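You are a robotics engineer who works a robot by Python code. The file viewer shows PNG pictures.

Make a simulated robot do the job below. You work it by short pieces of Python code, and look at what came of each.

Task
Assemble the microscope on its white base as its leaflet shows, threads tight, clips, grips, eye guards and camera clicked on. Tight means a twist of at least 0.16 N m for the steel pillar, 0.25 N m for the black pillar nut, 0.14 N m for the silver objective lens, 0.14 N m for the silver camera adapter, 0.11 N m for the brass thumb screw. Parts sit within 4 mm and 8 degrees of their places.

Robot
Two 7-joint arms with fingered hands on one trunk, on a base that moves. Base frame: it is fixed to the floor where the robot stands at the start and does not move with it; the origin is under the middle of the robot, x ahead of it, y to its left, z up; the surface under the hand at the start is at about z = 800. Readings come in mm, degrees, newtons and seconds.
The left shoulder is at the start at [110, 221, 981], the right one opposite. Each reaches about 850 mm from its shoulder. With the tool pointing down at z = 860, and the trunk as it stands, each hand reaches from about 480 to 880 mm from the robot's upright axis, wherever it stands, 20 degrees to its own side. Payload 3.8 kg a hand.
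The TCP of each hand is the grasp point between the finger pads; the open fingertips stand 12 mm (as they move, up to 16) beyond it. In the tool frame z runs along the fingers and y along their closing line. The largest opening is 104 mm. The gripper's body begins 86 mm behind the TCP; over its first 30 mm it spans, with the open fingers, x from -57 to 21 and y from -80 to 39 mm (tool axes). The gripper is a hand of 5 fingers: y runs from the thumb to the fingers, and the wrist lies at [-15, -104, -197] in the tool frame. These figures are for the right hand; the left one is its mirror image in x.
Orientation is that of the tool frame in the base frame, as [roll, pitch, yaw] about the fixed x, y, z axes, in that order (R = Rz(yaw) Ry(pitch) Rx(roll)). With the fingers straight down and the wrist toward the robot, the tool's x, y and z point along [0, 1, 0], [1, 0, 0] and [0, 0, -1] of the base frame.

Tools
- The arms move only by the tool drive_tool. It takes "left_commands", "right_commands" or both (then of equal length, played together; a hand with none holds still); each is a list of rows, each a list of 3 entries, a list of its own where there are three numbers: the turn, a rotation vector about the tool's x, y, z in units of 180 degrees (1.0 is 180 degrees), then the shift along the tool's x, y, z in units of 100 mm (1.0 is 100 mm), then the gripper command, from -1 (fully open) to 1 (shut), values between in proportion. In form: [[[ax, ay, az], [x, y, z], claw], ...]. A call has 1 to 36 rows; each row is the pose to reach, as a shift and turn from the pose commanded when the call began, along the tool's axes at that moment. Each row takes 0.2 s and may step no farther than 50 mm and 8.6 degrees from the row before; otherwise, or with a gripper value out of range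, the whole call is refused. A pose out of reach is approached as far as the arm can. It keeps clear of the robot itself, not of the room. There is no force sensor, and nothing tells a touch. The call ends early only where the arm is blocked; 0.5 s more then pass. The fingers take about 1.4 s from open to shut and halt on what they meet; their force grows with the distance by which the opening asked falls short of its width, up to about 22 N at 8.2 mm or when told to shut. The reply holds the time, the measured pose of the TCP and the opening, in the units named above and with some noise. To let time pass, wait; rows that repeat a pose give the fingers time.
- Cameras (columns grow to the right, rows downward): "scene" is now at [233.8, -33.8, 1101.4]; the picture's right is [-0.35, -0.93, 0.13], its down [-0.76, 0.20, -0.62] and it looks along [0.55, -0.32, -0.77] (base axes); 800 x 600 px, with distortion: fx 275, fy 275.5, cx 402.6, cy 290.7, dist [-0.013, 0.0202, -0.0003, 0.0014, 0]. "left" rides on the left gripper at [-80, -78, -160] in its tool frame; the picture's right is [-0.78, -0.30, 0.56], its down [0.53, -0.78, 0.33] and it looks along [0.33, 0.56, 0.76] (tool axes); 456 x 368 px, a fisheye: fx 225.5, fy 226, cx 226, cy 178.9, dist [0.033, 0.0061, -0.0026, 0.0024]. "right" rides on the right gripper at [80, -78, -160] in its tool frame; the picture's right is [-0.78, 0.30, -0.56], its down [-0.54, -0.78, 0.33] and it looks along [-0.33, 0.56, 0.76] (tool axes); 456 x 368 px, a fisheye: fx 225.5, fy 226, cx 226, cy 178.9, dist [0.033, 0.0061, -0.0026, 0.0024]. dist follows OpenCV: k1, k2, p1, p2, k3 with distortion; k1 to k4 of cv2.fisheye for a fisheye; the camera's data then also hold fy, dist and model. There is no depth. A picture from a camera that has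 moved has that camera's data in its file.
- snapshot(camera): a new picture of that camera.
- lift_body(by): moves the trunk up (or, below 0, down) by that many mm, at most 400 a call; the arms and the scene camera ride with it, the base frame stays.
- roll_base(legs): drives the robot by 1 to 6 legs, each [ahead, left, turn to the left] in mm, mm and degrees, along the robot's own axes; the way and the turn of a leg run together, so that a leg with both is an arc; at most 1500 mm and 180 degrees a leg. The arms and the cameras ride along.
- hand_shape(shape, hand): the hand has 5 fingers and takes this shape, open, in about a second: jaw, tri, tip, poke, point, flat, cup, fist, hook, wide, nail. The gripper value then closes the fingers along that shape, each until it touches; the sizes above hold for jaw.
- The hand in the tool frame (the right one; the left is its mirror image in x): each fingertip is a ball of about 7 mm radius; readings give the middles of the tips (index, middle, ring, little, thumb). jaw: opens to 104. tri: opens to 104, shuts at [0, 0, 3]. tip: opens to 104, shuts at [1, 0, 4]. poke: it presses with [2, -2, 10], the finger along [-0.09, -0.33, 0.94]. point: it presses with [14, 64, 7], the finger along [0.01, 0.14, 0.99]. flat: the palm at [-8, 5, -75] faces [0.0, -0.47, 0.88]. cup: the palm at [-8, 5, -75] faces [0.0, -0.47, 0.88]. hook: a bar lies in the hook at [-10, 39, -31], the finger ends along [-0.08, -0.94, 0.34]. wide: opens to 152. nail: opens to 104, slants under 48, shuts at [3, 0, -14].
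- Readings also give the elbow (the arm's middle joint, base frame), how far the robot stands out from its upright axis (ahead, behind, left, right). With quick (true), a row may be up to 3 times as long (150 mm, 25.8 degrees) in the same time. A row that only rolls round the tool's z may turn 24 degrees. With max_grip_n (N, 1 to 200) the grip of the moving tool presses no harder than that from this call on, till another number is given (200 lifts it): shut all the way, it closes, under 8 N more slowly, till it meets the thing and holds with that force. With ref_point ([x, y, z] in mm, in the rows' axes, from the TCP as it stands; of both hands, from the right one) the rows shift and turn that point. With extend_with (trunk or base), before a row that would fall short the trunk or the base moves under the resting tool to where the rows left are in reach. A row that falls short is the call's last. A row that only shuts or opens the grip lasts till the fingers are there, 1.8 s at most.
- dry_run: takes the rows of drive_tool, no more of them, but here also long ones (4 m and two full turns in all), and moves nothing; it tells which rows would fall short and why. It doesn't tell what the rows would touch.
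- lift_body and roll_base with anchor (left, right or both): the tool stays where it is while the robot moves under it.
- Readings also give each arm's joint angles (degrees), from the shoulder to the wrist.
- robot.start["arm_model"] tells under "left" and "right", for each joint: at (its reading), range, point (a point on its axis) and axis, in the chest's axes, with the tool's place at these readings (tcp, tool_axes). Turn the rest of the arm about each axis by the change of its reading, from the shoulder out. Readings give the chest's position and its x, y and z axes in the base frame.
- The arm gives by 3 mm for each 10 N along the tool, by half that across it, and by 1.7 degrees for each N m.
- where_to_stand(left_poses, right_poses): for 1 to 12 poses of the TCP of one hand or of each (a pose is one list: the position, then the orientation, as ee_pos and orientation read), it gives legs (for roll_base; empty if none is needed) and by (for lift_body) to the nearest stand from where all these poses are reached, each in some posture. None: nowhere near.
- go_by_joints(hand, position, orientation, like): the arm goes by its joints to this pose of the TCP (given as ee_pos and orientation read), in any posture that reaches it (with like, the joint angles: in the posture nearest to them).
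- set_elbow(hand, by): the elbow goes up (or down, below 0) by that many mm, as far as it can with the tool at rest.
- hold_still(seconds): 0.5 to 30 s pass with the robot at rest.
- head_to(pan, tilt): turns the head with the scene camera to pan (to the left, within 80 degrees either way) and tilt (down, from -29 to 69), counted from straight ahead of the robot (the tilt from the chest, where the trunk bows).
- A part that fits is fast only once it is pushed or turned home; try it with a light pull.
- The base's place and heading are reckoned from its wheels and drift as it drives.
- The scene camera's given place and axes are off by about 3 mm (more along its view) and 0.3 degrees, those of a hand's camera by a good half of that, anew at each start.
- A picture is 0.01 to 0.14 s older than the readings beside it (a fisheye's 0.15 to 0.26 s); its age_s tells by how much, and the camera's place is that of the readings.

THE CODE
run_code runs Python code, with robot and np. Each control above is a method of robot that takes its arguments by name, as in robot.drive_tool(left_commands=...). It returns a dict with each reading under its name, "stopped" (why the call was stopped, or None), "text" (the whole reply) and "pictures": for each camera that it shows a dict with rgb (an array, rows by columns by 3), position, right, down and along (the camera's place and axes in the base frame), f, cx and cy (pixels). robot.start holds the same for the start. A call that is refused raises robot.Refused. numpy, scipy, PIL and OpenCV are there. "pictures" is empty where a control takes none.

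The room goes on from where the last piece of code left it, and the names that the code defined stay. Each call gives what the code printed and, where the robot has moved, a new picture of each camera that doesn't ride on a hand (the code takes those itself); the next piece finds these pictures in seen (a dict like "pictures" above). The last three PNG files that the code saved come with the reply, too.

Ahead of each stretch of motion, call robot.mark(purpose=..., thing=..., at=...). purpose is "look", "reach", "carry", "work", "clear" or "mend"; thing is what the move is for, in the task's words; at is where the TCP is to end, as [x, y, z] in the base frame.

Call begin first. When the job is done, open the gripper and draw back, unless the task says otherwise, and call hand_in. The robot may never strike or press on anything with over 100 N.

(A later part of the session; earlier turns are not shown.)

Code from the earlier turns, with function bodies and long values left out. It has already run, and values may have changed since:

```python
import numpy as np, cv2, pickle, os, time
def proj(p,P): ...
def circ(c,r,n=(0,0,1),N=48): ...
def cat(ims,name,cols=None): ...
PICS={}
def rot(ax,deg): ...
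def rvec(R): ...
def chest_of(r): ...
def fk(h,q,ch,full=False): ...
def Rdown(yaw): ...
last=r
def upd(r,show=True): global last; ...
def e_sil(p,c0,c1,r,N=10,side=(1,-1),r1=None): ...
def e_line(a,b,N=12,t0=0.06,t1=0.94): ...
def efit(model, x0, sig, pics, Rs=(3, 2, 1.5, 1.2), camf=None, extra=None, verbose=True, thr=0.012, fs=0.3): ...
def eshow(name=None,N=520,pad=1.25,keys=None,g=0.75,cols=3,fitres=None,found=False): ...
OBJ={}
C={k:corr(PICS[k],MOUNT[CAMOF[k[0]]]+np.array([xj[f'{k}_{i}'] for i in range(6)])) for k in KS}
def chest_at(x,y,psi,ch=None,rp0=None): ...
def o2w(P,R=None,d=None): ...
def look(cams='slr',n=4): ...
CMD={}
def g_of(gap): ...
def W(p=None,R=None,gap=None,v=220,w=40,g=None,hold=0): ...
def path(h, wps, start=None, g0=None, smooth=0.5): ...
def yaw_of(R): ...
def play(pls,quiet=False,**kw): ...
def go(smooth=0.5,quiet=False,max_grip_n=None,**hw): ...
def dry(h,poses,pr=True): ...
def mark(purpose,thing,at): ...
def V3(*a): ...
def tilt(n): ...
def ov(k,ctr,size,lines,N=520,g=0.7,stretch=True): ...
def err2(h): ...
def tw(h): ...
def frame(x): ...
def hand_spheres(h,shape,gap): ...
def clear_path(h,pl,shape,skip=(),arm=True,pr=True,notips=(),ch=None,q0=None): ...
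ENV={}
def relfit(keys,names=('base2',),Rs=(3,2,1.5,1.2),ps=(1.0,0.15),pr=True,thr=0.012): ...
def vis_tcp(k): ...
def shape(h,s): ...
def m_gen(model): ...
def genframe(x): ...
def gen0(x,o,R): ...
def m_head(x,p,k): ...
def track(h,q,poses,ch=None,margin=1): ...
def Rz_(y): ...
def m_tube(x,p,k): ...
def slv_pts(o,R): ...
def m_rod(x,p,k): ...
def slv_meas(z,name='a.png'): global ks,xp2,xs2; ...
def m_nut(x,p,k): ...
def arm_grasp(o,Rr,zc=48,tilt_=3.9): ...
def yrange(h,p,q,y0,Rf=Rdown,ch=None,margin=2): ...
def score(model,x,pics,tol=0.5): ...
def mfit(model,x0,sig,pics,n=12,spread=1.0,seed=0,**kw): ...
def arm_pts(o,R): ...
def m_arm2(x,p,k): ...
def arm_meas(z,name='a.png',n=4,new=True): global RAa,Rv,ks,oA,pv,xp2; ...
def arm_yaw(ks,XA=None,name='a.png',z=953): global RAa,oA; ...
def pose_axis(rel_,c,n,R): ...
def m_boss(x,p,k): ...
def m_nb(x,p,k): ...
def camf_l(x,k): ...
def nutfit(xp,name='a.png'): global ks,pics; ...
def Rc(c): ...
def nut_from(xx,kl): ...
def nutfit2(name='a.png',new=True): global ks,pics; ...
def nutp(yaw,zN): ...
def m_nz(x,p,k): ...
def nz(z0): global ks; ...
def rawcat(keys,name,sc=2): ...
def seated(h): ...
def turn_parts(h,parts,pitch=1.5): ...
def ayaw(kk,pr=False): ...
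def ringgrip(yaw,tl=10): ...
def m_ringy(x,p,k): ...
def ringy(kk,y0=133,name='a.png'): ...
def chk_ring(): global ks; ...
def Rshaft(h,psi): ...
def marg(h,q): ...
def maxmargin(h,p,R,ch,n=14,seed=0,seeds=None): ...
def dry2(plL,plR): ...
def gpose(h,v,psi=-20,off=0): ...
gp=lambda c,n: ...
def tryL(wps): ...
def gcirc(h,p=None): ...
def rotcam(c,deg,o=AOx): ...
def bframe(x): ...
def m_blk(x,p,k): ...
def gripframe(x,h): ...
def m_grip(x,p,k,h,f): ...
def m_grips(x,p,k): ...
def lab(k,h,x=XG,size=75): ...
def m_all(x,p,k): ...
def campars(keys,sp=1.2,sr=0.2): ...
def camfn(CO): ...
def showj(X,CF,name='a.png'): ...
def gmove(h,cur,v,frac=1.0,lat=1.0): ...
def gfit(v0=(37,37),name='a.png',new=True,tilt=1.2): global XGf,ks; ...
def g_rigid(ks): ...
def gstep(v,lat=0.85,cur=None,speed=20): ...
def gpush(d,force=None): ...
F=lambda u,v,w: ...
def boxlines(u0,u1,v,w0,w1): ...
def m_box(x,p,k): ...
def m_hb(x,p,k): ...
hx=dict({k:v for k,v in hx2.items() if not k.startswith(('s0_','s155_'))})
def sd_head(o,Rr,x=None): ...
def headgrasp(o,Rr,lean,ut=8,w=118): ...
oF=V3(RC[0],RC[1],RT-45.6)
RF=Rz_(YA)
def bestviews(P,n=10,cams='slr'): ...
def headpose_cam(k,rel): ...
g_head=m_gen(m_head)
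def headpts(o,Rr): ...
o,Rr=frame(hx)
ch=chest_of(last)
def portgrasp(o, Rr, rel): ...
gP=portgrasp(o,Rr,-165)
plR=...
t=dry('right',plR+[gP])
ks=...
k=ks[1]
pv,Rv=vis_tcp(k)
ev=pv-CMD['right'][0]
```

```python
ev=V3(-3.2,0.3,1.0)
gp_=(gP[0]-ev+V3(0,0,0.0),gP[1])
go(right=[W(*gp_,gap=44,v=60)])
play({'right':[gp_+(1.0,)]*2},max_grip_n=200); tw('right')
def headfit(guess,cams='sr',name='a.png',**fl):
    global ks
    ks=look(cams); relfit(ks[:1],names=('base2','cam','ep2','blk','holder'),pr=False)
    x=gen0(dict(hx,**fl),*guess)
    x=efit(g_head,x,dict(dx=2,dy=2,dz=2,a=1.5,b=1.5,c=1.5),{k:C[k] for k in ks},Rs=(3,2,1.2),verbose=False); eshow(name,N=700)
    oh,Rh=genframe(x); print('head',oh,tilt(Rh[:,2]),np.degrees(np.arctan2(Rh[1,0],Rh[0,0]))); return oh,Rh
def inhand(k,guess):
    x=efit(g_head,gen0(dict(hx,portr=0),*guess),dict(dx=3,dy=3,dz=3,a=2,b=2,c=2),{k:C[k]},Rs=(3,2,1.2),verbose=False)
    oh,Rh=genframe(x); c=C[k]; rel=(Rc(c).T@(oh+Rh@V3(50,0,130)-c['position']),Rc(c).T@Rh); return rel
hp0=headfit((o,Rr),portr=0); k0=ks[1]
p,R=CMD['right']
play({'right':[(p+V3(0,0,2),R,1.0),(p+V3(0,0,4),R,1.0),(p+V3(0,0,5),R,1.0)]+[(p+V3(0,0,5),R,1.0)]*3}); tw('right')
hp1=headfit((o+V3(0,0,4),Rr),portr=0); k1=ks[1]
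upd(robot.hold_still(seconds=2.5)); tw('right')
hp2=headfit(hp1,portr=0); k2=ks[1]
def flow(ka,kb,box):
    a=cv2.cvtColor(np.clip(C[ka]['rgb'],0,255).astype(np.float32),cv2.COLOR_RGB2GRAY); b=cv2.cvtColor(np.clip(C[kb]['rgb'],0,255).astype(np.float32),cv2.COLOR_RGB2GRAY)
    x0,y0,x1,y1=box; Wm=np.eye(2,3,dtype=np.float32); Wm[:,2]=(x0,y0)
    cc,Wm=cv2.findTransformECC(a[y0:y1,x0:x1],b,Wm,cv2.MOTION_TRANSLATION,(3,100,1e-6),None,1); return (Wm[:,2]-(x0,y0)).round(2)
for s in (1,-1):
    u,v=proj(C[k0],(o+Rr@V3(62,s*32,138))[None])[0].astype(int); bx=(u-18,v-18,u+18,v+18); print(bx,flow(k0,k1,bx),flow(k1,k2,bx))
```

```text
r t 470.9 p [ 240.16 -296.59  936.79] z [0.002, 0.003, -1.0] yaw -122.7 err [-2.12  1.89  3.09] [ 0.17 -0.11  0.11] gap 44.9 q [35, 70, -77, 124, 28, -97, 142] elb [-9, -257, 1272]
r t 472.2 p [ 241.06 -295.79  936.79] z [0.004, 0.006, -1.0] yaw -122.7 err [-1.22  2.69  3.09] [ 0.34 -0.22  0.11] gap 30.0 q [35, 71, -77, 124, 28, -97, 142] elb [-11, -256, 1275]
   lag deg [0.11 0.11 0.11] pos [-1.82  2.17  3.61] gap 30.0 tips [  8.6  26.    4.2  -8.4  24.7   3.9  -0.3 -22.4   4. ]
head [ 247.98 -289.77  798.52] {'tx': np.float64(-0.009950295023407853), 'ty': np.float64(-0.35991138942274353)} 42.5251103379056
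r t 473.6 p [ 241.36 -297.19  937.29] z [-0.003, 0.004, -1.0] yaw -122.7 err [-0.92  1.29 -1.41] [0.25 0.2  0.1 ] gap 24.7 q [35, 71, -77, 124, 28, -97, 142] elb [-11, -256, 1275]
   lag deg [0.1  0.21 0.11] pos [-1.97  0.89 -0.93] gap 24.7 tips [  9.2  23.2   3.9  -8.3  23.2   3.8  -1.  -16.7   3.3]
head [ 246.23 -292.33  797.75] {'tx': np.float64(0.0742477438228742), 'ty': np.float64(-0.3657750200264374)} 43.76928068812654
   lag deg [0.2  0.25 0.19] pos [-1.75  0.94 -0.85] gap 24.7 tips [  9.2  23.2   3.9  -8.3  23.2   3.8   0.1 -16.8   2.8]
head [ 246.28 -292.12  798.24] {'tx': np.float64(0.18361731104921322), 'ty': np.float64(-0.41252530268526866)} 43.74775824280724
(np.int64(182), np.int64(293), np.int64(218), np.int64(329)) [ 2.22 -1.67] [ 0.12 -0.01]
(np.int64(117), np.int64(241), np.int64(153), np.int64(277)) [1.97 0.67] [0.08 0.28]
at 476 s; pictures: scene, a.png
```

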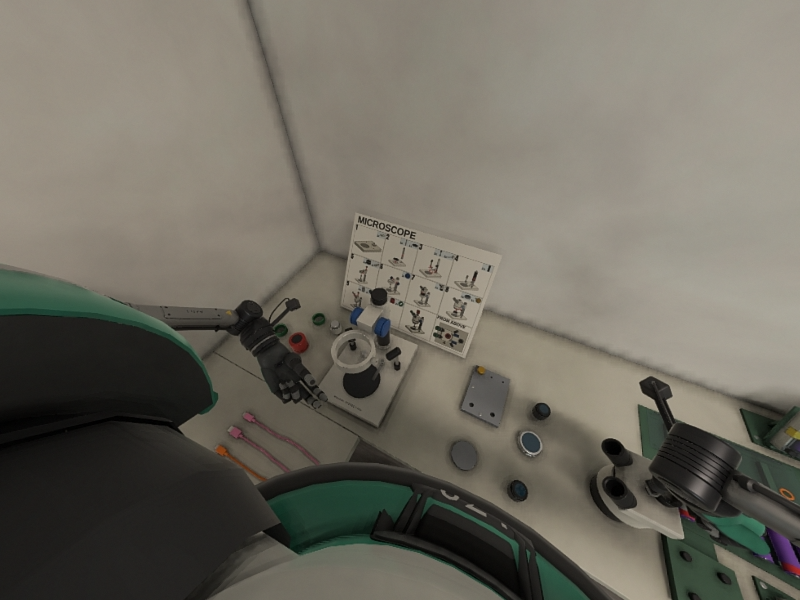

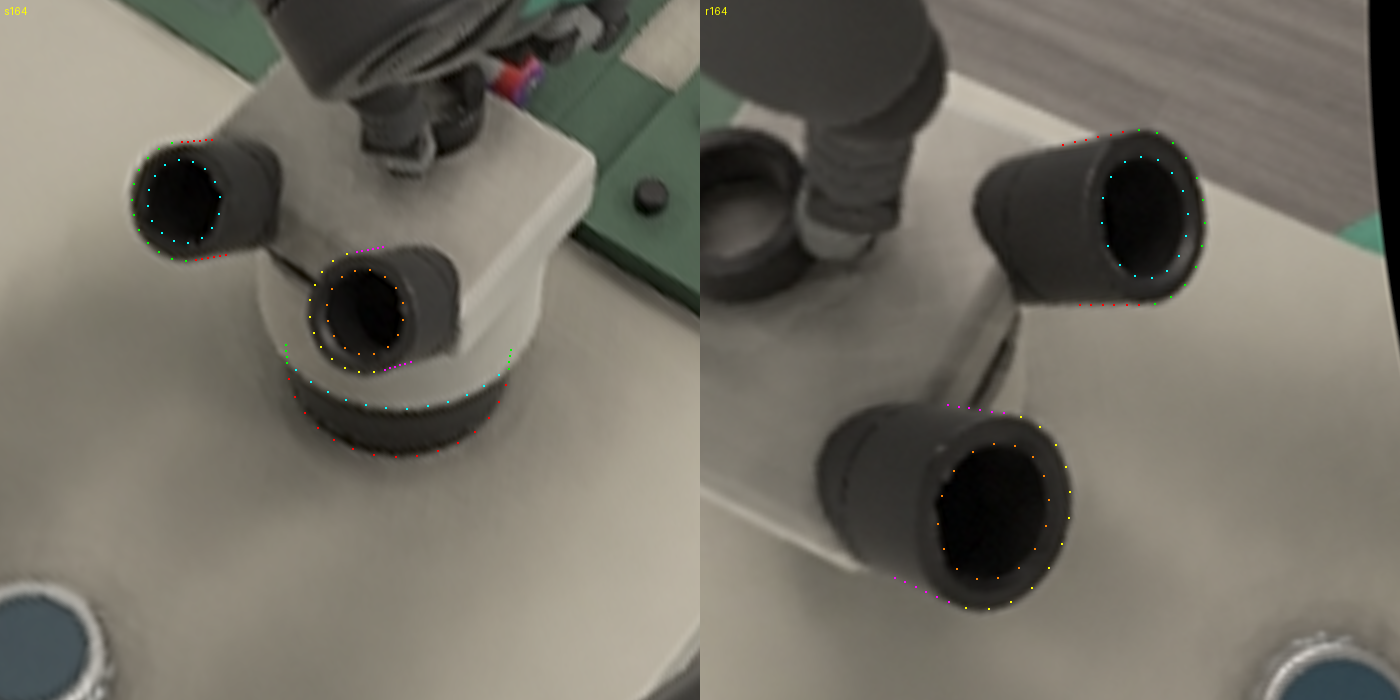

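```python
p,R=CMD['right']
play({'right':[(p+V3(0,0,1.5),R,1.0),(p+V3(0,0,3),R,1.0)]+[(p+V3(0,0,3),R,1.0)]*3}); tw('right')
hp3=headfit(hp2,portr=0); k3=ks[1]
upd(robot.hold_still(seconds=2.5)); tw('right')
hp4=headfit(hp3,portr=0); k4=ks[1]
for s in (1,-1):
    u,v=proj(C[k2],(hp2[0]+hp2[1]@V3(62,s*32,138))[None])[0].astype(int); bx=(u-18,v-18,u+18,v+18); print(flow(k2,k3,bx),flow(k3,k4,bx))
cat([ov(k,hp4[0]+hp4[1]@V3(-5,0,132),90,[],N=600) for k in (k0,k2,k4)],'b.png',3)
```

```text
r t 477.2 p [ 240.66 -297.29  938.79] z [-0.004, 0.003, -1.0] yaw -122.7 err [-1.62  1.19 -2.91] [0.16 0.25 0.11] gap 24.6 q [35, 71, -77, 124, 28, -97, 141] elb [-10, -258, 1275]
   lag deg [0.11 0.14 0.18] pos [-1.05  0.55 -2.6 ] gap 24.6 tips [  9.2  23.2   3.9  -7.7  22.2   3.1   0.8 -17.1   2.4]
head [ 245.22 -292.07  802.56] {'tx': np.float64(1.1200160654171778), 'ty': np.float64(0.14590664534190986)} 42.00918222342732
   lag deg [0.11 0.1  0.09] pos [-1.07  0.37 -2.61] gap 24.6 tips [  8.3  24.    4.1  -9.4  21.9   3.9   0.  -16.7   3.9]
head [ 244.45 -292.38  802.77] {'tx': np.float64(1.3043085565503811), 'ty': np.float64(0.4600957188037992)} 41.760197777029546
[-4.2  -0.87] [ 0.63 -0.04]
[-2.83 -4.37] [0.97 0.35]
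at 480 s; pictures: scene, a.png, b.png
```

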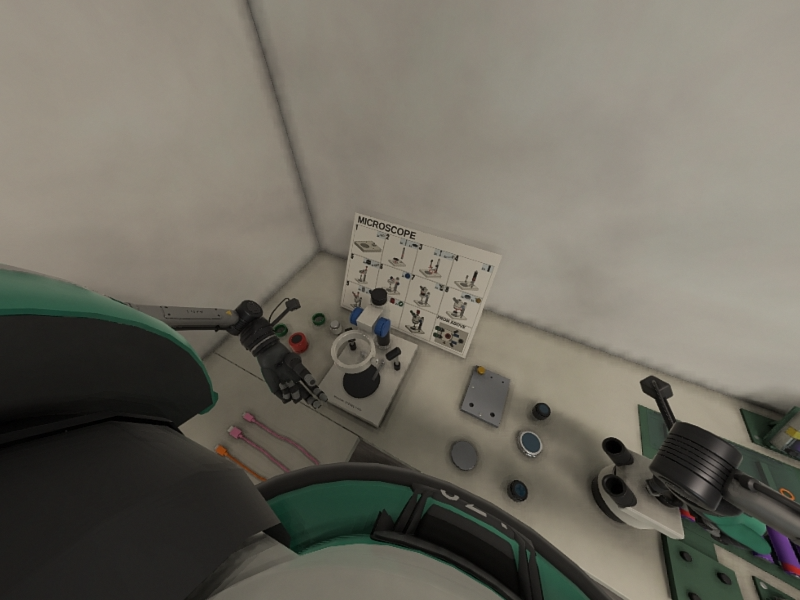

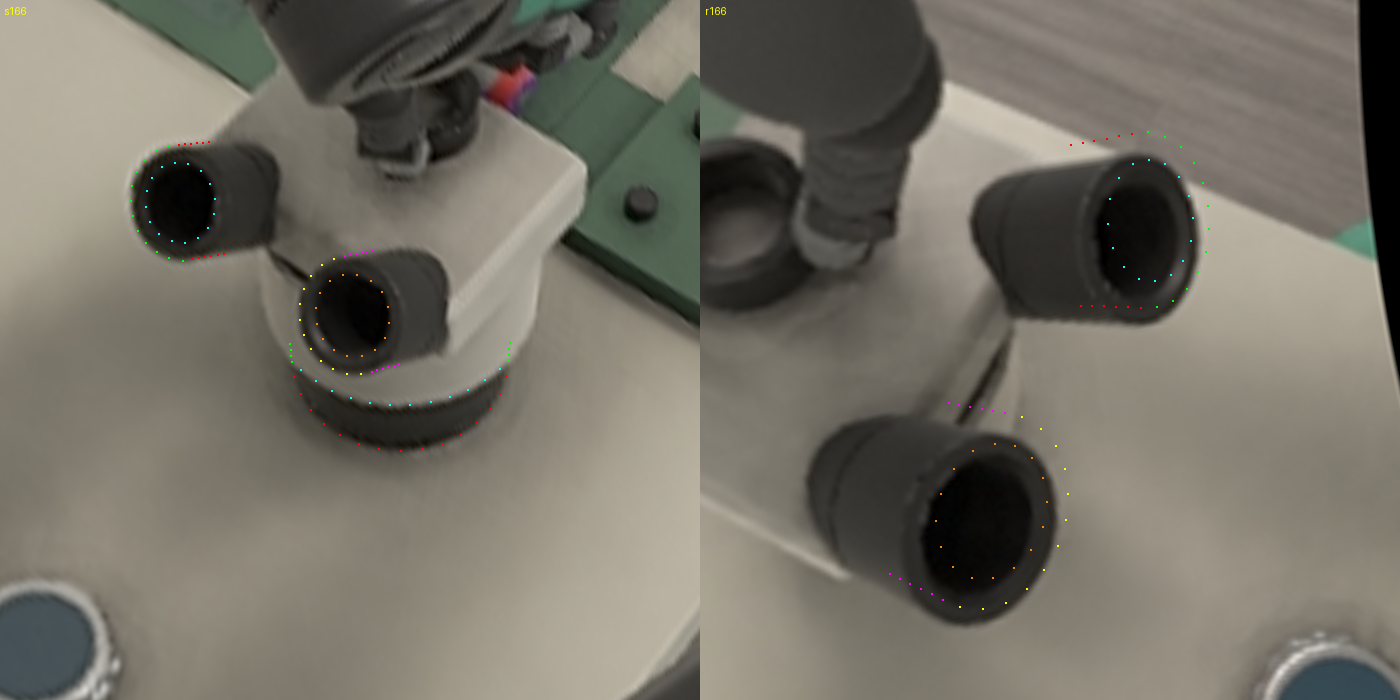

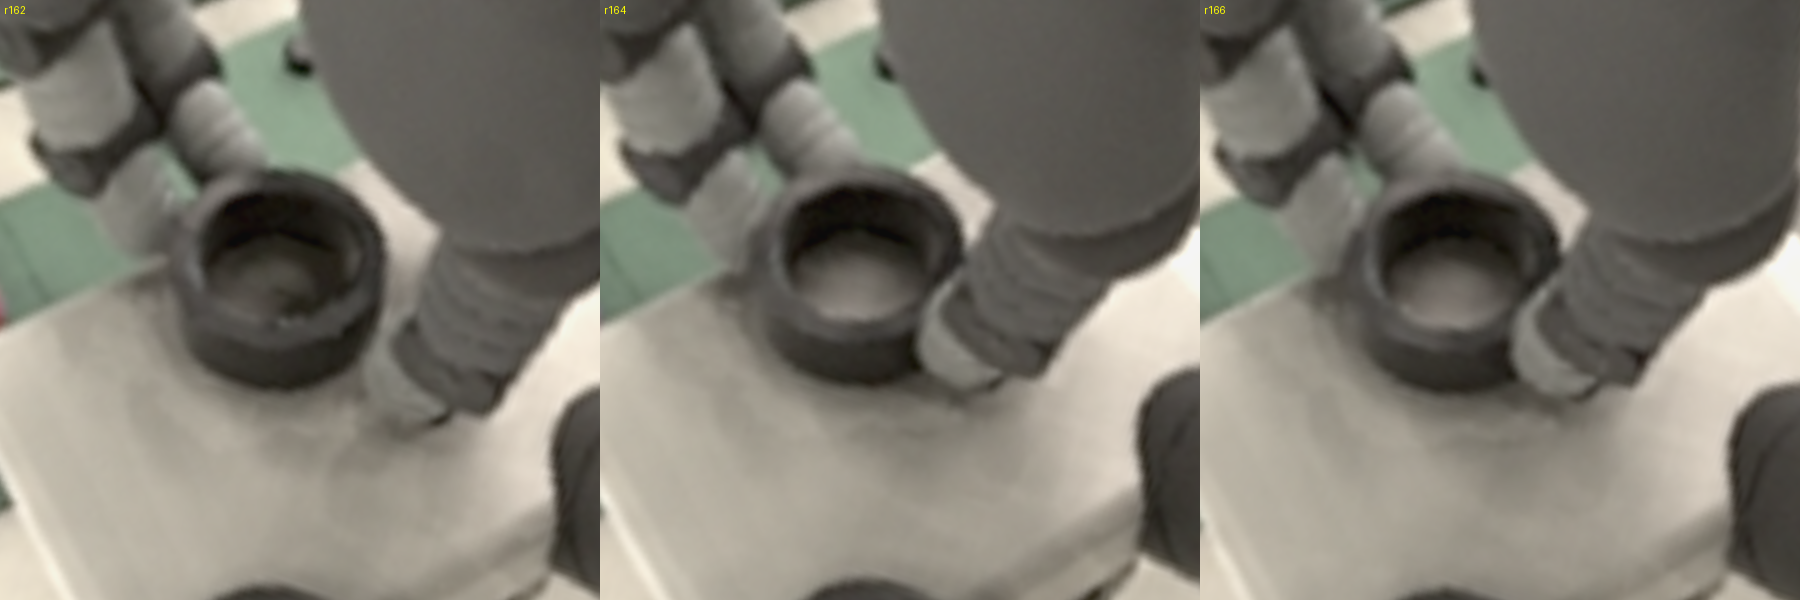

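```python
def m_headfull(x,p,k):
    E=m_head(x,p,k)
    if k[0]=='s' and x.get('boxs',1):
        o_,R_=frame(x); F=lambda u,v,w:o_+R_@V3(u,v,w); u0,u1,v,w0,w1=x['u0'],x['u1'],x['bv'],x['w0'],x['w1']
        E+=[e_line(F(u0+5,v-0.6,w0+0.6),F(u1-4,v-0.6,w0+0.6),8),e_line(F(u0+0.6,25,w1-0.6),F(u0+0.6,v-3,w1-0.6),4), e_line(F(u0+0.6,v-0.6,w0+3),F(u0+0.6,v-0.6,w1-3),4),e_sil(p,F(0,0,x['nh']+3),F(0,0,x['nh']+22),x['br'],N=5)]
    return E
g_headf=m_gen(m_headfull)
def hfit1(k,guess,n=6,sp=(2,1.5)):
    x=mfit(g_headf,gen0(dict(hx,portr=0),*guess),dict(dx=sp[0],dy=sp[0],dz=sp[0],a=sp[1],b=sp[1],c=sp[1]),{kk:C[kk] for kk in k},n=n,spread=0.7,Rs=(4,3,2,1.2))
    oh,Rh=genframe(x); print(k,oh,{a:round(float(b),2) for a,b in tilt(Rh[:,2]).items()},round(np.degrees(np.arctan2(Rh[1,0],Rh[0,0])),2),'lowest',circ(oh,38,Rh[:,2])[:,2].min().round(1)); return oh,Rh
for n_ in (164,165,166): hq=hfit1([f's{n_}',f'r{n_}'],hp2)
eshow('a.png',N=700)
```

```text
dx=0.17±0.14 dy=-0.03±0.19 dz=-0.13±0.13 a=-0.07±0.09 b=-0.16±0.07 c=-0.17±0.08
   {'s164': (136, 141, 0.19), 'r164': (76, 80, 0.3)}
score (177, 221)
['s164', 'r164'] [ 246.44 -292.15  798.11] {'tx': 0.02, 'ty': -0.34} 43.57 lowest 797.9
dx=-1.23±0.16 dy=0.18±0.19 dz=4.58±0.16 a=-0.76±0.09 b=1.04±0.08 c=-2.32±0.10
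   {'s165': (137, 141, 0.17), 'r165': (36, 80, 0.2)}
score (152, 221)
['s165', 'r165'] [ 245.05 -291.95  802.82] {'tx': 1.23, 'ty': 0.31} 41.43 lowest 802.0
dx=-1.70±0.14 dy=-0.33±0.19 dz=4.39±0.16 a=-0.97±0.09 b=1.00±0.07 c=-2.16±0.09
   {'s166': (140, 141, 0.13), 'r166': (36, 80, 0.24)}
score (151, 221)
['s166', 'r166'] [ 244.58 -292.45  802.63] {'tx': 1.19, 'ty': 0.53} 41.59 lowest 801.8
at 480 s; pictures: a.png
```

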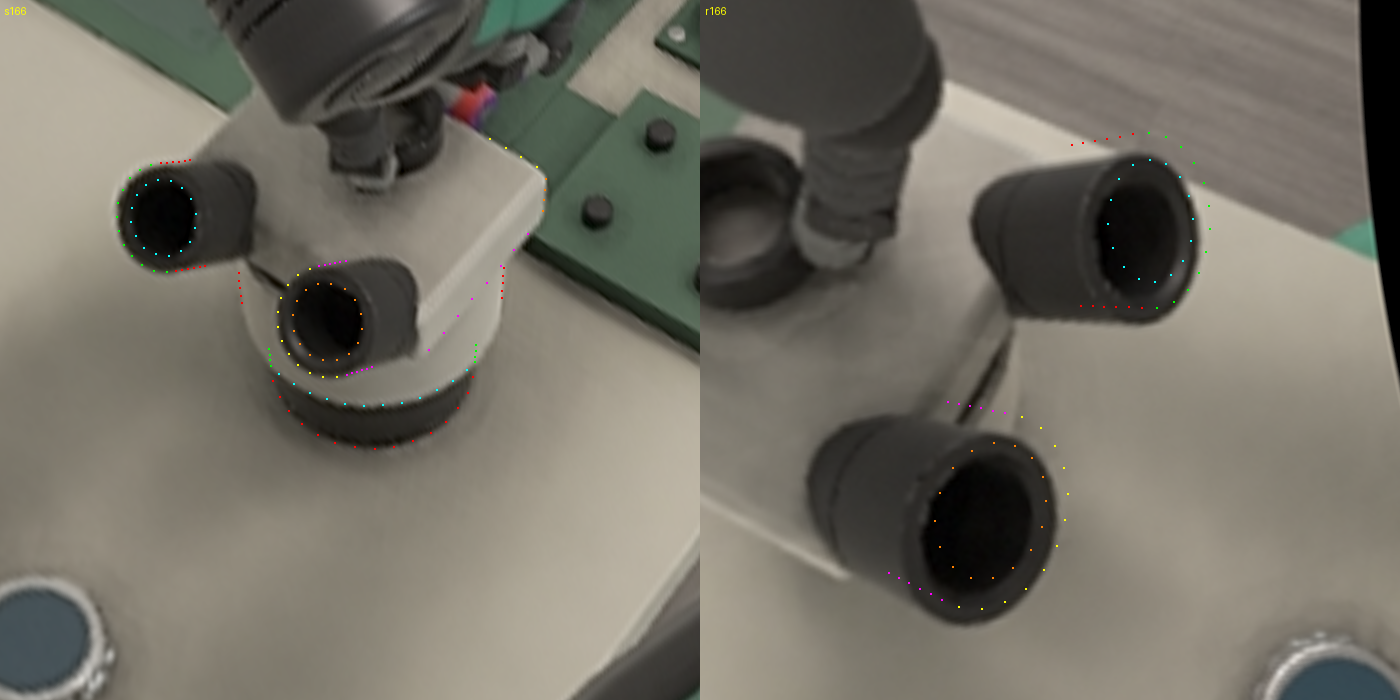

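```python
def hfit2(k,guess,sp=(2.5,2)):
    x=mfit(g_headf,gen0(dict(hx,portr=0),*guess),dict(dx=sp[0],dy=sp[0],dz=1,a=sp[1],b=sp[1],c=sp[1]),{k[1]:C[k[1]]},n=14,spread=0.8,Rs=(6,4,2,1.2))
    g=genframe(x); print('  r only',g[0],tilt(g[1][:,2]))
    return hfit1(k,g,n=4,sp=(1.5,1))
for n_ in (165,166): hq=hfit2([f's{n_}',f'r{n_}'],(hp2[0]+V3(0,0,1),hp2[1]))
eshow('a.png',N=700)
```

```text
dx=1.34±0.76 dy=1.94±0.84 dz=-2.44±0.46 a=1.20±0.34 b=0.58±0.31 c=-2.31±0.11
   {'r165': (77, 80, 0.18)}
score (59, 80)
  r only [ 247.61 -290.18  796.8 ] {'tx': np.float64(0.7234950385136462), 'ty': np.float64(-1.6329413952962744)}
dx=-3.39±0.17 dy=-4.39±0.19 dz=1.26±0.14 a=-1.95±0.09 b=0.82±0.08 c=-0.66±0.10
   {'s165': (134, 141, 0.19), 'r165': (64, 80, 0.3)}
score (138, 221)
['s165', 'r165'] [ 244.22 -294.57  798.06] {'tx': 1.54, 'ty': 0.3} 40.76 lowest 797.0
dx=0.37±0.74 dy=2.05±0.87 dz=-2.97±0.47 a=1.20±0.36 b=0.59±0.30 c=-2.27±0.11
   {'r166': (76, 80, 0.16)}
score (63, 80)
  r only [ 246.65 -290.08  796.27] {'tx': np.float64(0.7313586728121615), 'ty': np.float64(-1.62896752274147)}
dx=-2.90±0.15 dy=-4.85±0.18 dz=1.80±0.13 a=-2.12±0.09 b=0.78±0.08 c=-0.45±0.09
   {'s166': (135, 141, 0.17), 'r166': (71, 80, 0.32)}
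score (154, 221)
['s166', 'r166'] [ 243.75 -294.92  798.06] {'tx': 1.51, 'ty': 0.48} 41.01 lowest 797.0
at 480 s; pictures: a.png
```

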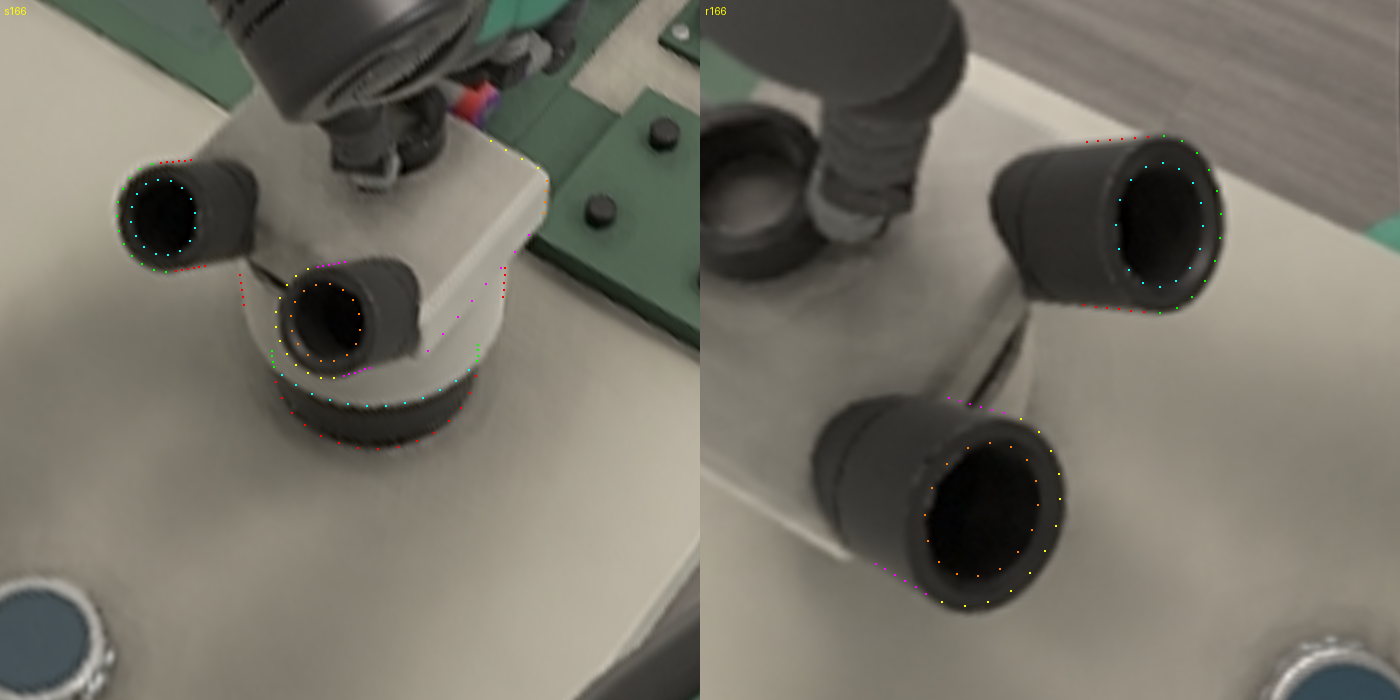

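```python
p,R=CMD['right']
play({'right':[(p+V3(0,0,2),R,1.0),(p+V3(0,0,4),R,1.0)]+[(p+V3(0,0,4),R,1.0)]*3}); tw('right')
ks=look('sr'); relfit(ks[:1],names=('base2','cam','ep2','blk','holder'),pr=False); k5=ks[1]; ka=ks
upd(robot.hold_still(seconds=2)); tw('right')
ks=look('sr'); relfit(ks[:1],names=('base2','cam','ep2','blk','holder'),pr=False); k6=ks[1]
for s in (1,-1):
    u,v=proj(C[k4],(hq[0]+hq[1]@V3(62,s*32,138))[None])[0].astype(int); bx=(u-18,v-18,u+18,v+18); print(flow(k4,k5,bx),flow(k5,k6,bx))
h5=hfit2(ka,(hq[0]+V3(0,0,2),hq[1])); h6=hfit2(ks,h5); eshow('a.png',N=700)
```

```text
r t 480.8 p [ 240.77 -298.29  942.39] z [-0.003, 0.002, -1.0] yaw -122.8 err [-1.51  0.19 -3.31] [0.11 0.17 0.01] gap 24.6 q [35, 71, -77, 125, 28, -98, 141] elb [-12, -255, 1278]
   lag deg [0.01 0.15 0.09] pos [-1.91  0.94 -2.87] gap 24.6 tips [  8.3  24.    4.1  -9.7  22.4   3.7  -0.8 -17.8   3.2]
   lag deg [0.01 0.15 0.13] pos [-1.91  0.84 -2.83] gap 24.7 tips [  8.3  24.    4.1  -9.7  22.4   3.7  -0.8 -17.8   3.2]
[-0.69 -0.75] [2.26 0.5 ]
[-0.59  0.28] [1.43 2.99]
dx=-3.95±0.73 dy=5.92±0.82 dz=-0.62±0.46 a=1.87±0.34 b=1.33±0.30 c=0.71±0.11
   {'r167': (79, 80, 0.14)}
score (65, 80)
  r only [ 239.79 -289.    799.44] {'tx': np.float64(2.8435678972137874), 'ty': np.float64(-1.3617240957337318)}
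dx=-4.07±0.14 dy=-4.80±0.18 dz=2.63±0.13 a=-1.95±0.08 b=1.66±0.07 c=0.11±0.08
   {'s167': (137, 141, 0.16), 'r167': (79, 80, 0.23)}
score (185, 221)
['s167', 'r167'] [ 235.73 -293.81  802.07] {'tx': 4.51, 'ty': 0.59} 41.87 lowest 799.1
dx=2.26±0.74 dy=5.34±0.85 dz=-2.30±0.48 a=1.98±0.35 b=-1.16±0.30 c=1.11±0.11
   {'r168': (77, 80, 0.19)}
score (61, 80)
  r only [ 237.98 -288.47  799.77] {'tx': np.float64(3.3555612852193843), 'ty': np.float64(-1.3155550518655728)}
dx=-1.60±0.13 dy=-5.53±0.18 dz=2.69±0.13 a=-2.24±0.08 b=0.73±0.06 c=0.18±0.08
   {'s168': (137, 141, 0.16), 'r168': (77, 80, 0.31)}
score (183, 221)
['s168', 'r168'] [ 236.39 -293.99  802.46] {'tx': 4.08, 'ty': 0.94} 43.13 lowest 799.7
at 483 s; pictures: scene, a.png
```

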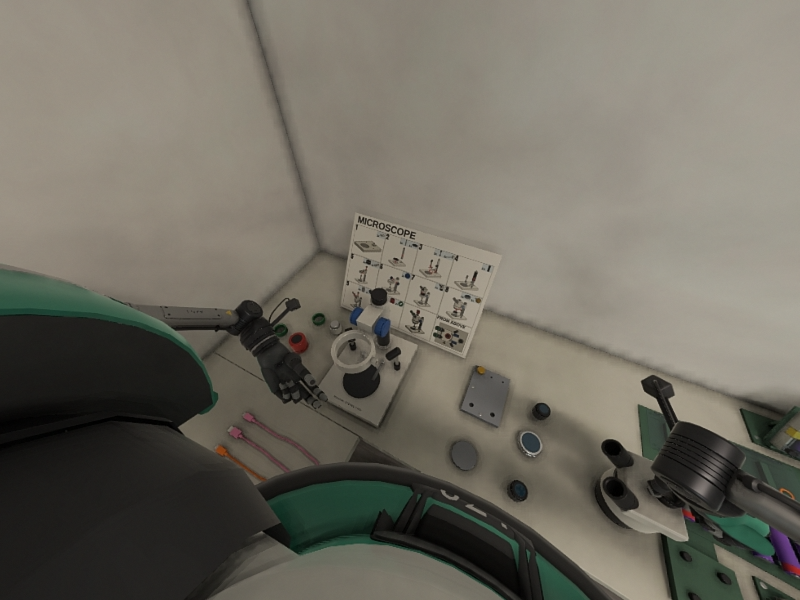

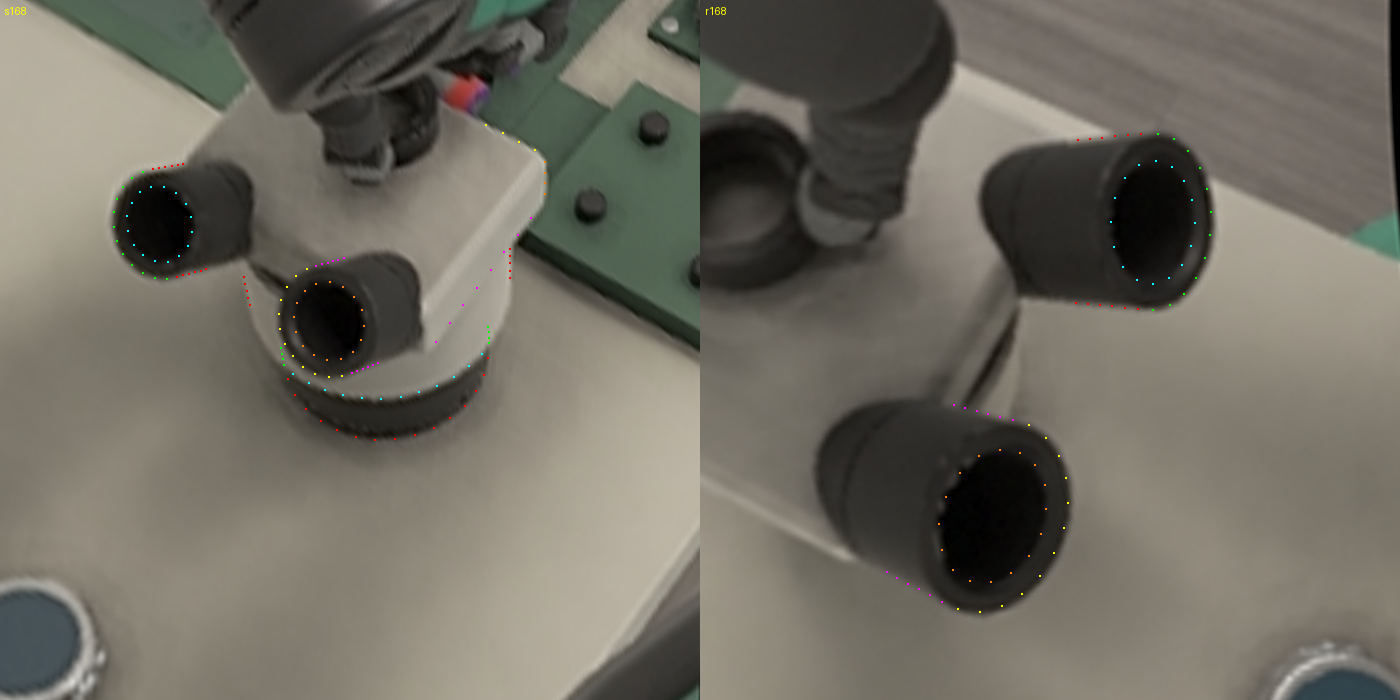

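```python
for k in ('r157','r158','r159','r161','r162','r164','r166','r168'):
    rd=C[k].get('read') or PICS[k]['read']
    t,Rf=o2w(*fk('right',np.array(rd['right_joint angles']),chest_of(rd)))
    print(k,rd['t'],'ee z',rd['right_ee_pos'][2],'cam z',round(vis_tcp(k)[0][2],1),'fk z',round(t[2],1),'chest',chest_of(rd)[0], chest_of(rd)[1][:,2].round(4))
print('cmd z: r157 958.4, r158 913.9, r159 945.9, r161 962.7, r162 933.7, r164 938.7, r166 941.7, r168 945.7')
print(last['text'][-900:])
```

```text
r157 452.2 ee z 959.6 cam z 960.2 fk z 960.0 chest [ 240.7  176.9 1375.9] [ 0. -0.  1.]
r158 455.5 ee z 918.0 cam z 916.1 fk z 917.3 chest [ 241.   176.7 1376. ] [ 0. -0.  1.]
r159 457.8 ee z 948.0 cam z 946.6 fk z 947.4 chest [ 240.2  175.5 1375.4] [ 0. -0.  1.]
r161 469.6 ee z 964.6 cam z 963.7 fk z 964.7 chest [ 241.   176.2 1374. ] [ 0. -0.  1.]
r162 472.2 ee z 938.4 cam z 937.9 fk z 937.3 chest [ 240.2  177.9 1372.9] [0. 0. 1.]
r164 476.1 ee z 939.0 cam z 938.2 fk z 937.9 chest [ 240.8  176.6 1373.4] [ 0. -0.  1.]
r166 479.7 ee z 940.4 cam z 939.0 fk z 939.5 chest [ 240.9  176.3 1373.4] [ 0. -0.  1.]
r168 482.8 ee z 944.0 cam z 943.4 fk z 942.8 chest [ 240.8  176.2 1373.4] [ 0. -0.  1.]
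cmd z: r157 958.4, r158 913.9, r159 945.9, r161 962.7, r162 933.7, r164 938.7, r166 941.7, r168 945.7
0.8, -6.0, 118.8]
left_finger_gap: 52.1
left_shape: tri
left_fingertips: [[-9.3, 33.0, 4.4], [9.2, 32.9, 4.1], [25.2, -7.5, -56.0], [35.9, -7.8, -62.5], [0.9, -34.1, 3.2]]
left_joint angles: [24.6, 73.8, -74.8, 81.6, -38.1, 75.1, -132.0]
left_elbow: [648.4, 475.1, 1277.8]
right_ee_pos: [239.7, -296.2, 944.0]
right_orientation: [180.0, 0.2, -33.1]
right_finger_gap: 24.7
right_shape: tri
right_fingertips: [[8.3, 24.0, 4.1], [-9.7, 22.4, 3.7], [-25.1, -4.3, -66.5], [-37.4, -6.0, -70.0], [-0.8, -17.8, 3.2]]
right_joint angles: [35.2, 70.9, -76.9, 124.6, 28.4, -97.7, 141.3]
right_elbow: [-12.5, -255.2, 1278.5]
trunk travel left (down, up): [-444.0, 12.0]
robot x, y, heading: [264.5, 156.6, -43.5]
stands out: [332.0, 389.0, 549.0, 558.0]
chest position: [240.8, 176.2, 1373.4]
chest axes: [[0.7261, -0.6876, -0.0015], [0.6876, 0.7261, 0.0006], [0.0007, -0.0015, 1.0]]
head pan, tilt: [22.0, 48.0]
at 483 s; pictures: none, as the robot has not moved
```

```python
def boxgrasp(o,Rr,lean,v=0,w=121.0):
    R=rot(Rr[:,0],lean)@Rr@Rdown(180)
    return o+Rr@V3(4.7,v,w),R
o1=V3(243,-294,798.5); R1_=Rz_(42.5)
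print(boxgrasp(oF,RF,15)[1][:,2])
for lean in (-20,-12,0,12):
    out=[]
    for oo,RR_ in ((o1,R1_),(o1+V3(0,0,40),R1_),(oF,RF),(oF+V3(0,0,72),RF)):
        r=maxmargin('right',*boxgrasp(oo,RR_,lean),ch,seeds=[np.array([36,70,-78,124,30,-97,141.]),np.array([70,-15,-90,85,36,-95,90.])]); out.append(r[0] if r else None)
    env={'head':sd_head(o1,R1_)}
    S,N=hand_spheres('right','tri',76); p,R=boxgrasp(o1,R1_,lean); P=S[:,:3]@R.T+p; d=env['head'](P)-S[:,3]
    print(lean,out,{n:round(float(d[N==n].min()),1) for n in ('thumb','tipT','index','middle','ring','little','palm')})
for psi in (-43.5,-33,-25):
    c2=chest_at(264.5,156.6,psi)
    print(psi,[maxmargin('right',*boxgrasp(oo,RF,0),c2,seeds=[np.array([70,-15,-90,85,36,-95,90.])]) for oo in (oF,oF+V3(0,0,72))])
```

```text
[-0.19 -0.17 -0.97]
-20 [(14, [0, 61, -48, 124, 4, -99, 158]), (12, [4, 67, -50, 131, 10, -102, 160]), (15, [61, -8, -95, 96, 20, -88, 116]), (14, [73, -9, -91, 101, 32, -93, 118])] {'thumb': 0.8, 'tipT': 1.4, 'index': 0.1, 'middle': 8.2, 'ring': 8.7, 'little': 6.3, 'palm': 47.1}
-12 [(15, [16, 64, -61, 122, 17, -100, 157]), (12, [26, 70, -68, 128, 24, -103, 160]), (10, [64, -13, -95, 90, 26, -93, 112]), (9, [77, -14, -92, 95, 39, -96, 114])] {'thumb': 3.5, 'tipT': 1.5, 'index': 0.3, 'middle': 8.6, 'ring': 10.5, 'little': 13.1, 'palm': 48.9}
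0 [(14, [52, 64, -95, 116, 40, -98, 158]), (12, [67, 67, -107, 122, 47, -99, 160]), (2, [65, -21, -95, 80, 31, -100, 103]), (1, [84, -22, -95, 84, 50, -99, 109])] {'thumb': 5.0, 'tipT': 1.5, 'index': 0.9, 'middle': 9.3, 'ring': 9.9, 'little': 22.4, 'palm': 51.6}
12 [(18, [68, 59, -110, 109, 57, -97, 152]), (19, [83, 60, -122, 115, 63, -96, 153]), None, None] {'thumb': 2.4, 'tipT': 1.4, 'index': 1.7, 'middle': 9.9, 'ring': 11.6, 'little': 22.2, 'palm': 48.6}
-43.5 [[(2, [65, -21, -95, 80, 31, -100, 103])], [(1, [71, -22, -88, 83, 35, -107, 100])]]
-33 [[(11, [66, -12, -92, 86, 31, -104, 108])], [(10, [82, -13, -93, 89, 49, -105, 113])]]
-25 [[(17, [81, -6, -103, 91, 50, -98, 123])], [(17, [95, -6, -102, 94, 63, -98, 124])]]
at 483 s; pictures: none, as the robot has not moved
```

```python
p,R=CMD['right']
rows=[(p+V3(0,0,-1.5),R,1.0),(p+V3(-0.5,0,-3),R,1.0),(p+V3(-2,-0.4,-5),R,1.0),(p+V3(-3.5,-0.8,-7),R,1.0),(p+V3(-4.5,-1,-8.3),R,1.0),(p+V3(-4.5,-1,-8.3),R,1.0)]
play({'right':rows},quiet=True); tw('right')
p,R=CMD['right']
play({'right':[(p,R,g_of(44))]},quiet=True)
o1=V3(243,-293,798.5); gB=boxgrasp(o1,Rz_(42.5),-12,w=119.5)
go(right=[W(p+V3(0,0,22),v=60),W(gB[0]-gB[1][:,2]*40,gB[1],gap=88,v=80,hold=0.3)])
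ks=look('sr'); relfit(ks[:1],names=('base2','cam','ep2','blk','holder'),pr=False)
xh=mfit(m_headfull,dict(hx,x=243,y=-293,yaw=42.5,boxs=0),dict(x=3,y=3,yaw=2),{ks[0]:C[ks[0]]},n=8,spread=1,Rs=(4,2,1.2))
hx.update(x=xh['x'],y=xh['y'],yaw=xh['yaw']); o,Rr=frame(hx)
relfit(ks[1:],names=('head',),ps=(2,0.3)); pv,Rv=vis_tcp(ks[1]); ev=pv-CMD['right'][0]; print(ev,np.degrees(rvec(Rv@CMD['right'][1].T))); tw('right')
cat([ov(k,o+V3(0,0,125),200,[e[0] for e in m_head(hx,C[k],k)],N=800) for k in ks],'a.png',2)
```

```text
lag deg [-0.09  0.08  0.1 ] pos [-2.    0.87  1.27] gap 25.1 tips [  8.3  24.    4.1  -9.2  23.1   3.7  -2.1 -15.6   3.3]
r t 488.6 p [ 239.48 -281.7   957.59] z [0.14, -0.152, -0.979] yaw -137.3 err [-1.37  2.    0.47] [0.07 0.07 0.21] gap 89.4 q [34, 71, -78, 130, 26, -102, 164] elb [-14, -254, 1275]
x=239.04±0.11 y=-294.88±0.11 yaw=45.32±0.13
   {'s169': (109, 115, 0.14)}
score (100, 115)
r169 [ 0.26  1.18 -0.35 -0.02  0.1   0.  ] n 86 / 118 med 0.3
[-3.04  2.44  1.19] [0.04 0.13 0.15]
   lag deg [0.2  0.21 0.17] pos [-1.92  1.54  0.81] gap 89.4 tips [  9.   51.1   3.5  -8.9  51.2   3.1   0.4 -51.8   3.4]
at 489 s; pictures: scene, a.png
```

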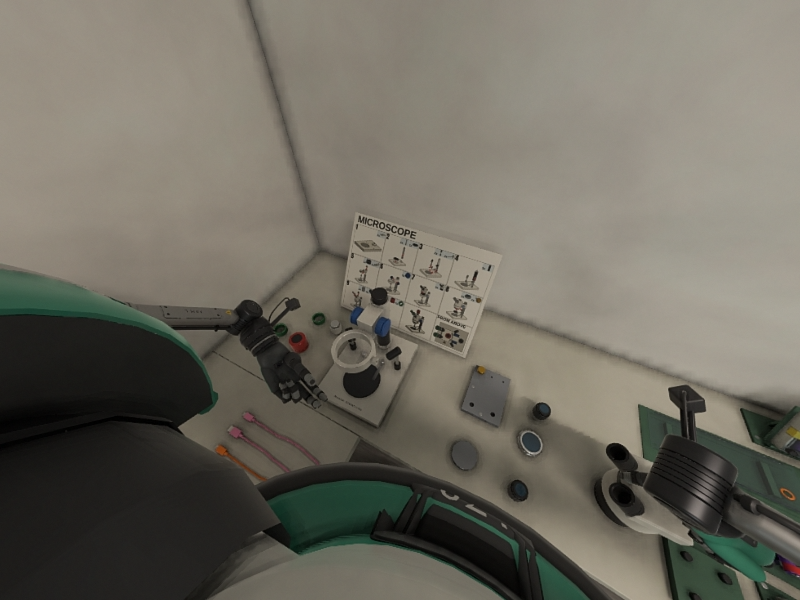

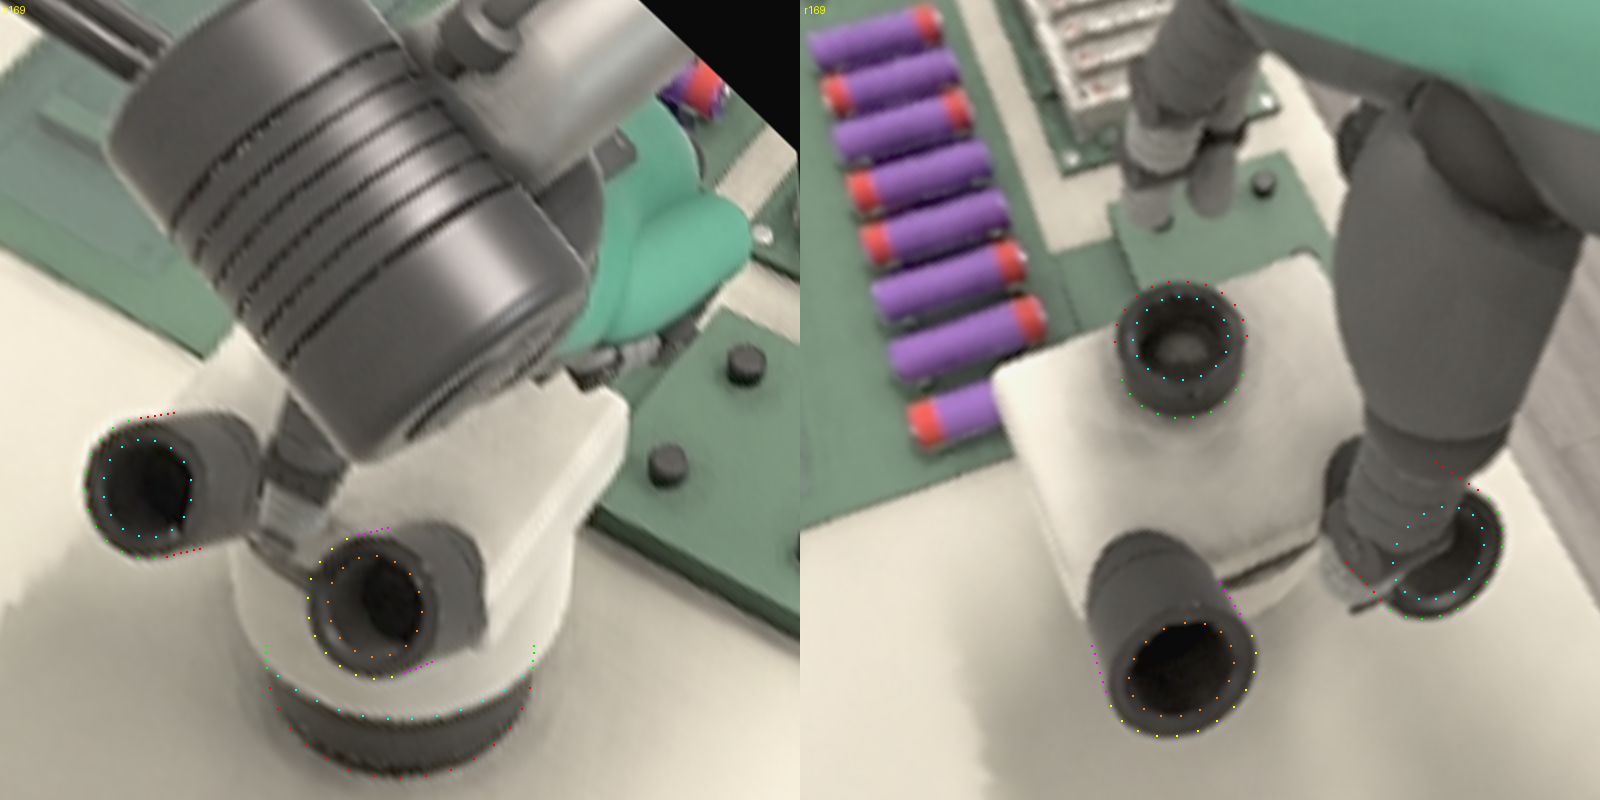

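```python
ENV['head']=sd_head(o,Rr)
for v in (0,-2,-4):
    S,N=hand_spheres('right','tri',86); p,R=boxgrasp(o,Rr,-12,v=v,w=119.5); P=S[:,:3]@R.T+p; d=ENV['head'](P)-S[:,3]
    print(v,{n:round(float(d[N==n].min()),1) for n in ('thumb','tipT','index','tipI','middle','ring','little')})
gB=boxgrasp(o,Rr,-12,v=-2,w=119.5); ev=V3(-2.7,2.1,1.1)
gp_=(gB[0]-ev,gB[1])
go(right=[W(gp_[0]+V3(0,0,33),gp_[1],gap=86,v=60),W(*gp_,v=60)]); tw('right')
play({'right':[gp_+(1.0,)]*2},max_grip_n=200); tw('right')
ks=look('sr'); relfit(ks[:1],names=('base2','cam','ep2','blk','holder'),pr=False); ka=ks
cat([ov(k,o+V3(0,0,125),200,[e[0] for e in m_head(hx,C[k],k)],N=800) for k in ks],'a.png',2)
```

```text
0 {'thumb': 2.6, 'tipT': 5.4, 'index': 2.1, 'tipI': 5.5, 'middle': 12.1, 'ring': 9.9, 'little': 11.6}
-2 {'thumb': 4.5, 'tipT': 5.4, 'index': 2.5, 'tipI': 5.5, 'middle': 12.1, 'ring': 8.1, 'little': 11.6}
-4 {'thumb': 4.6, 'tipT': 4.2, 'index': 3.0, 'tipI': 5.5, 'middle': 12.1, 'ring': 6.3, 'little': 11.6}
r t 490.3 p [ 246.25 -295.36  915.59] z [0.147, -0.145, -0.979] yaw -134.7 err [-0.22 -0.32 -1.31] [ 0.07  0.07 -0.01] gap 87.6 q [32, 68, -80, 122, 22, -97, 162] elb [-6, -253, 1259]
   lag deg [-0.01 -0.16 -0.11] pos [-1.19 -0.09 -0.14] gap 87.6 tips [  8.7  49.5   4.9  -8.8  50.5   4.3   0.2 -51.4   3.4]
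r t 491.8 p [ 245.95 -295.46  915.59] z [0.147, -0.145, -0.979] yaw -134.7 err [-0.52 -0.42 -1.31] [ 0.07  0.07 -0.01] gap 72.0 q [32, 68, -80, 122, 22, -96, 162] elb [-4, -254, 1260]
   lag deg [-0.01 -0.18 -0.13] pos [-1.54 -0.38 -0.14] gap 72.0 tips [  9.   41.2   3.5  -8.8  41.8   4.3   0.4 -43.7   2.6]
at 492 s; pictures: scene, a.png
```

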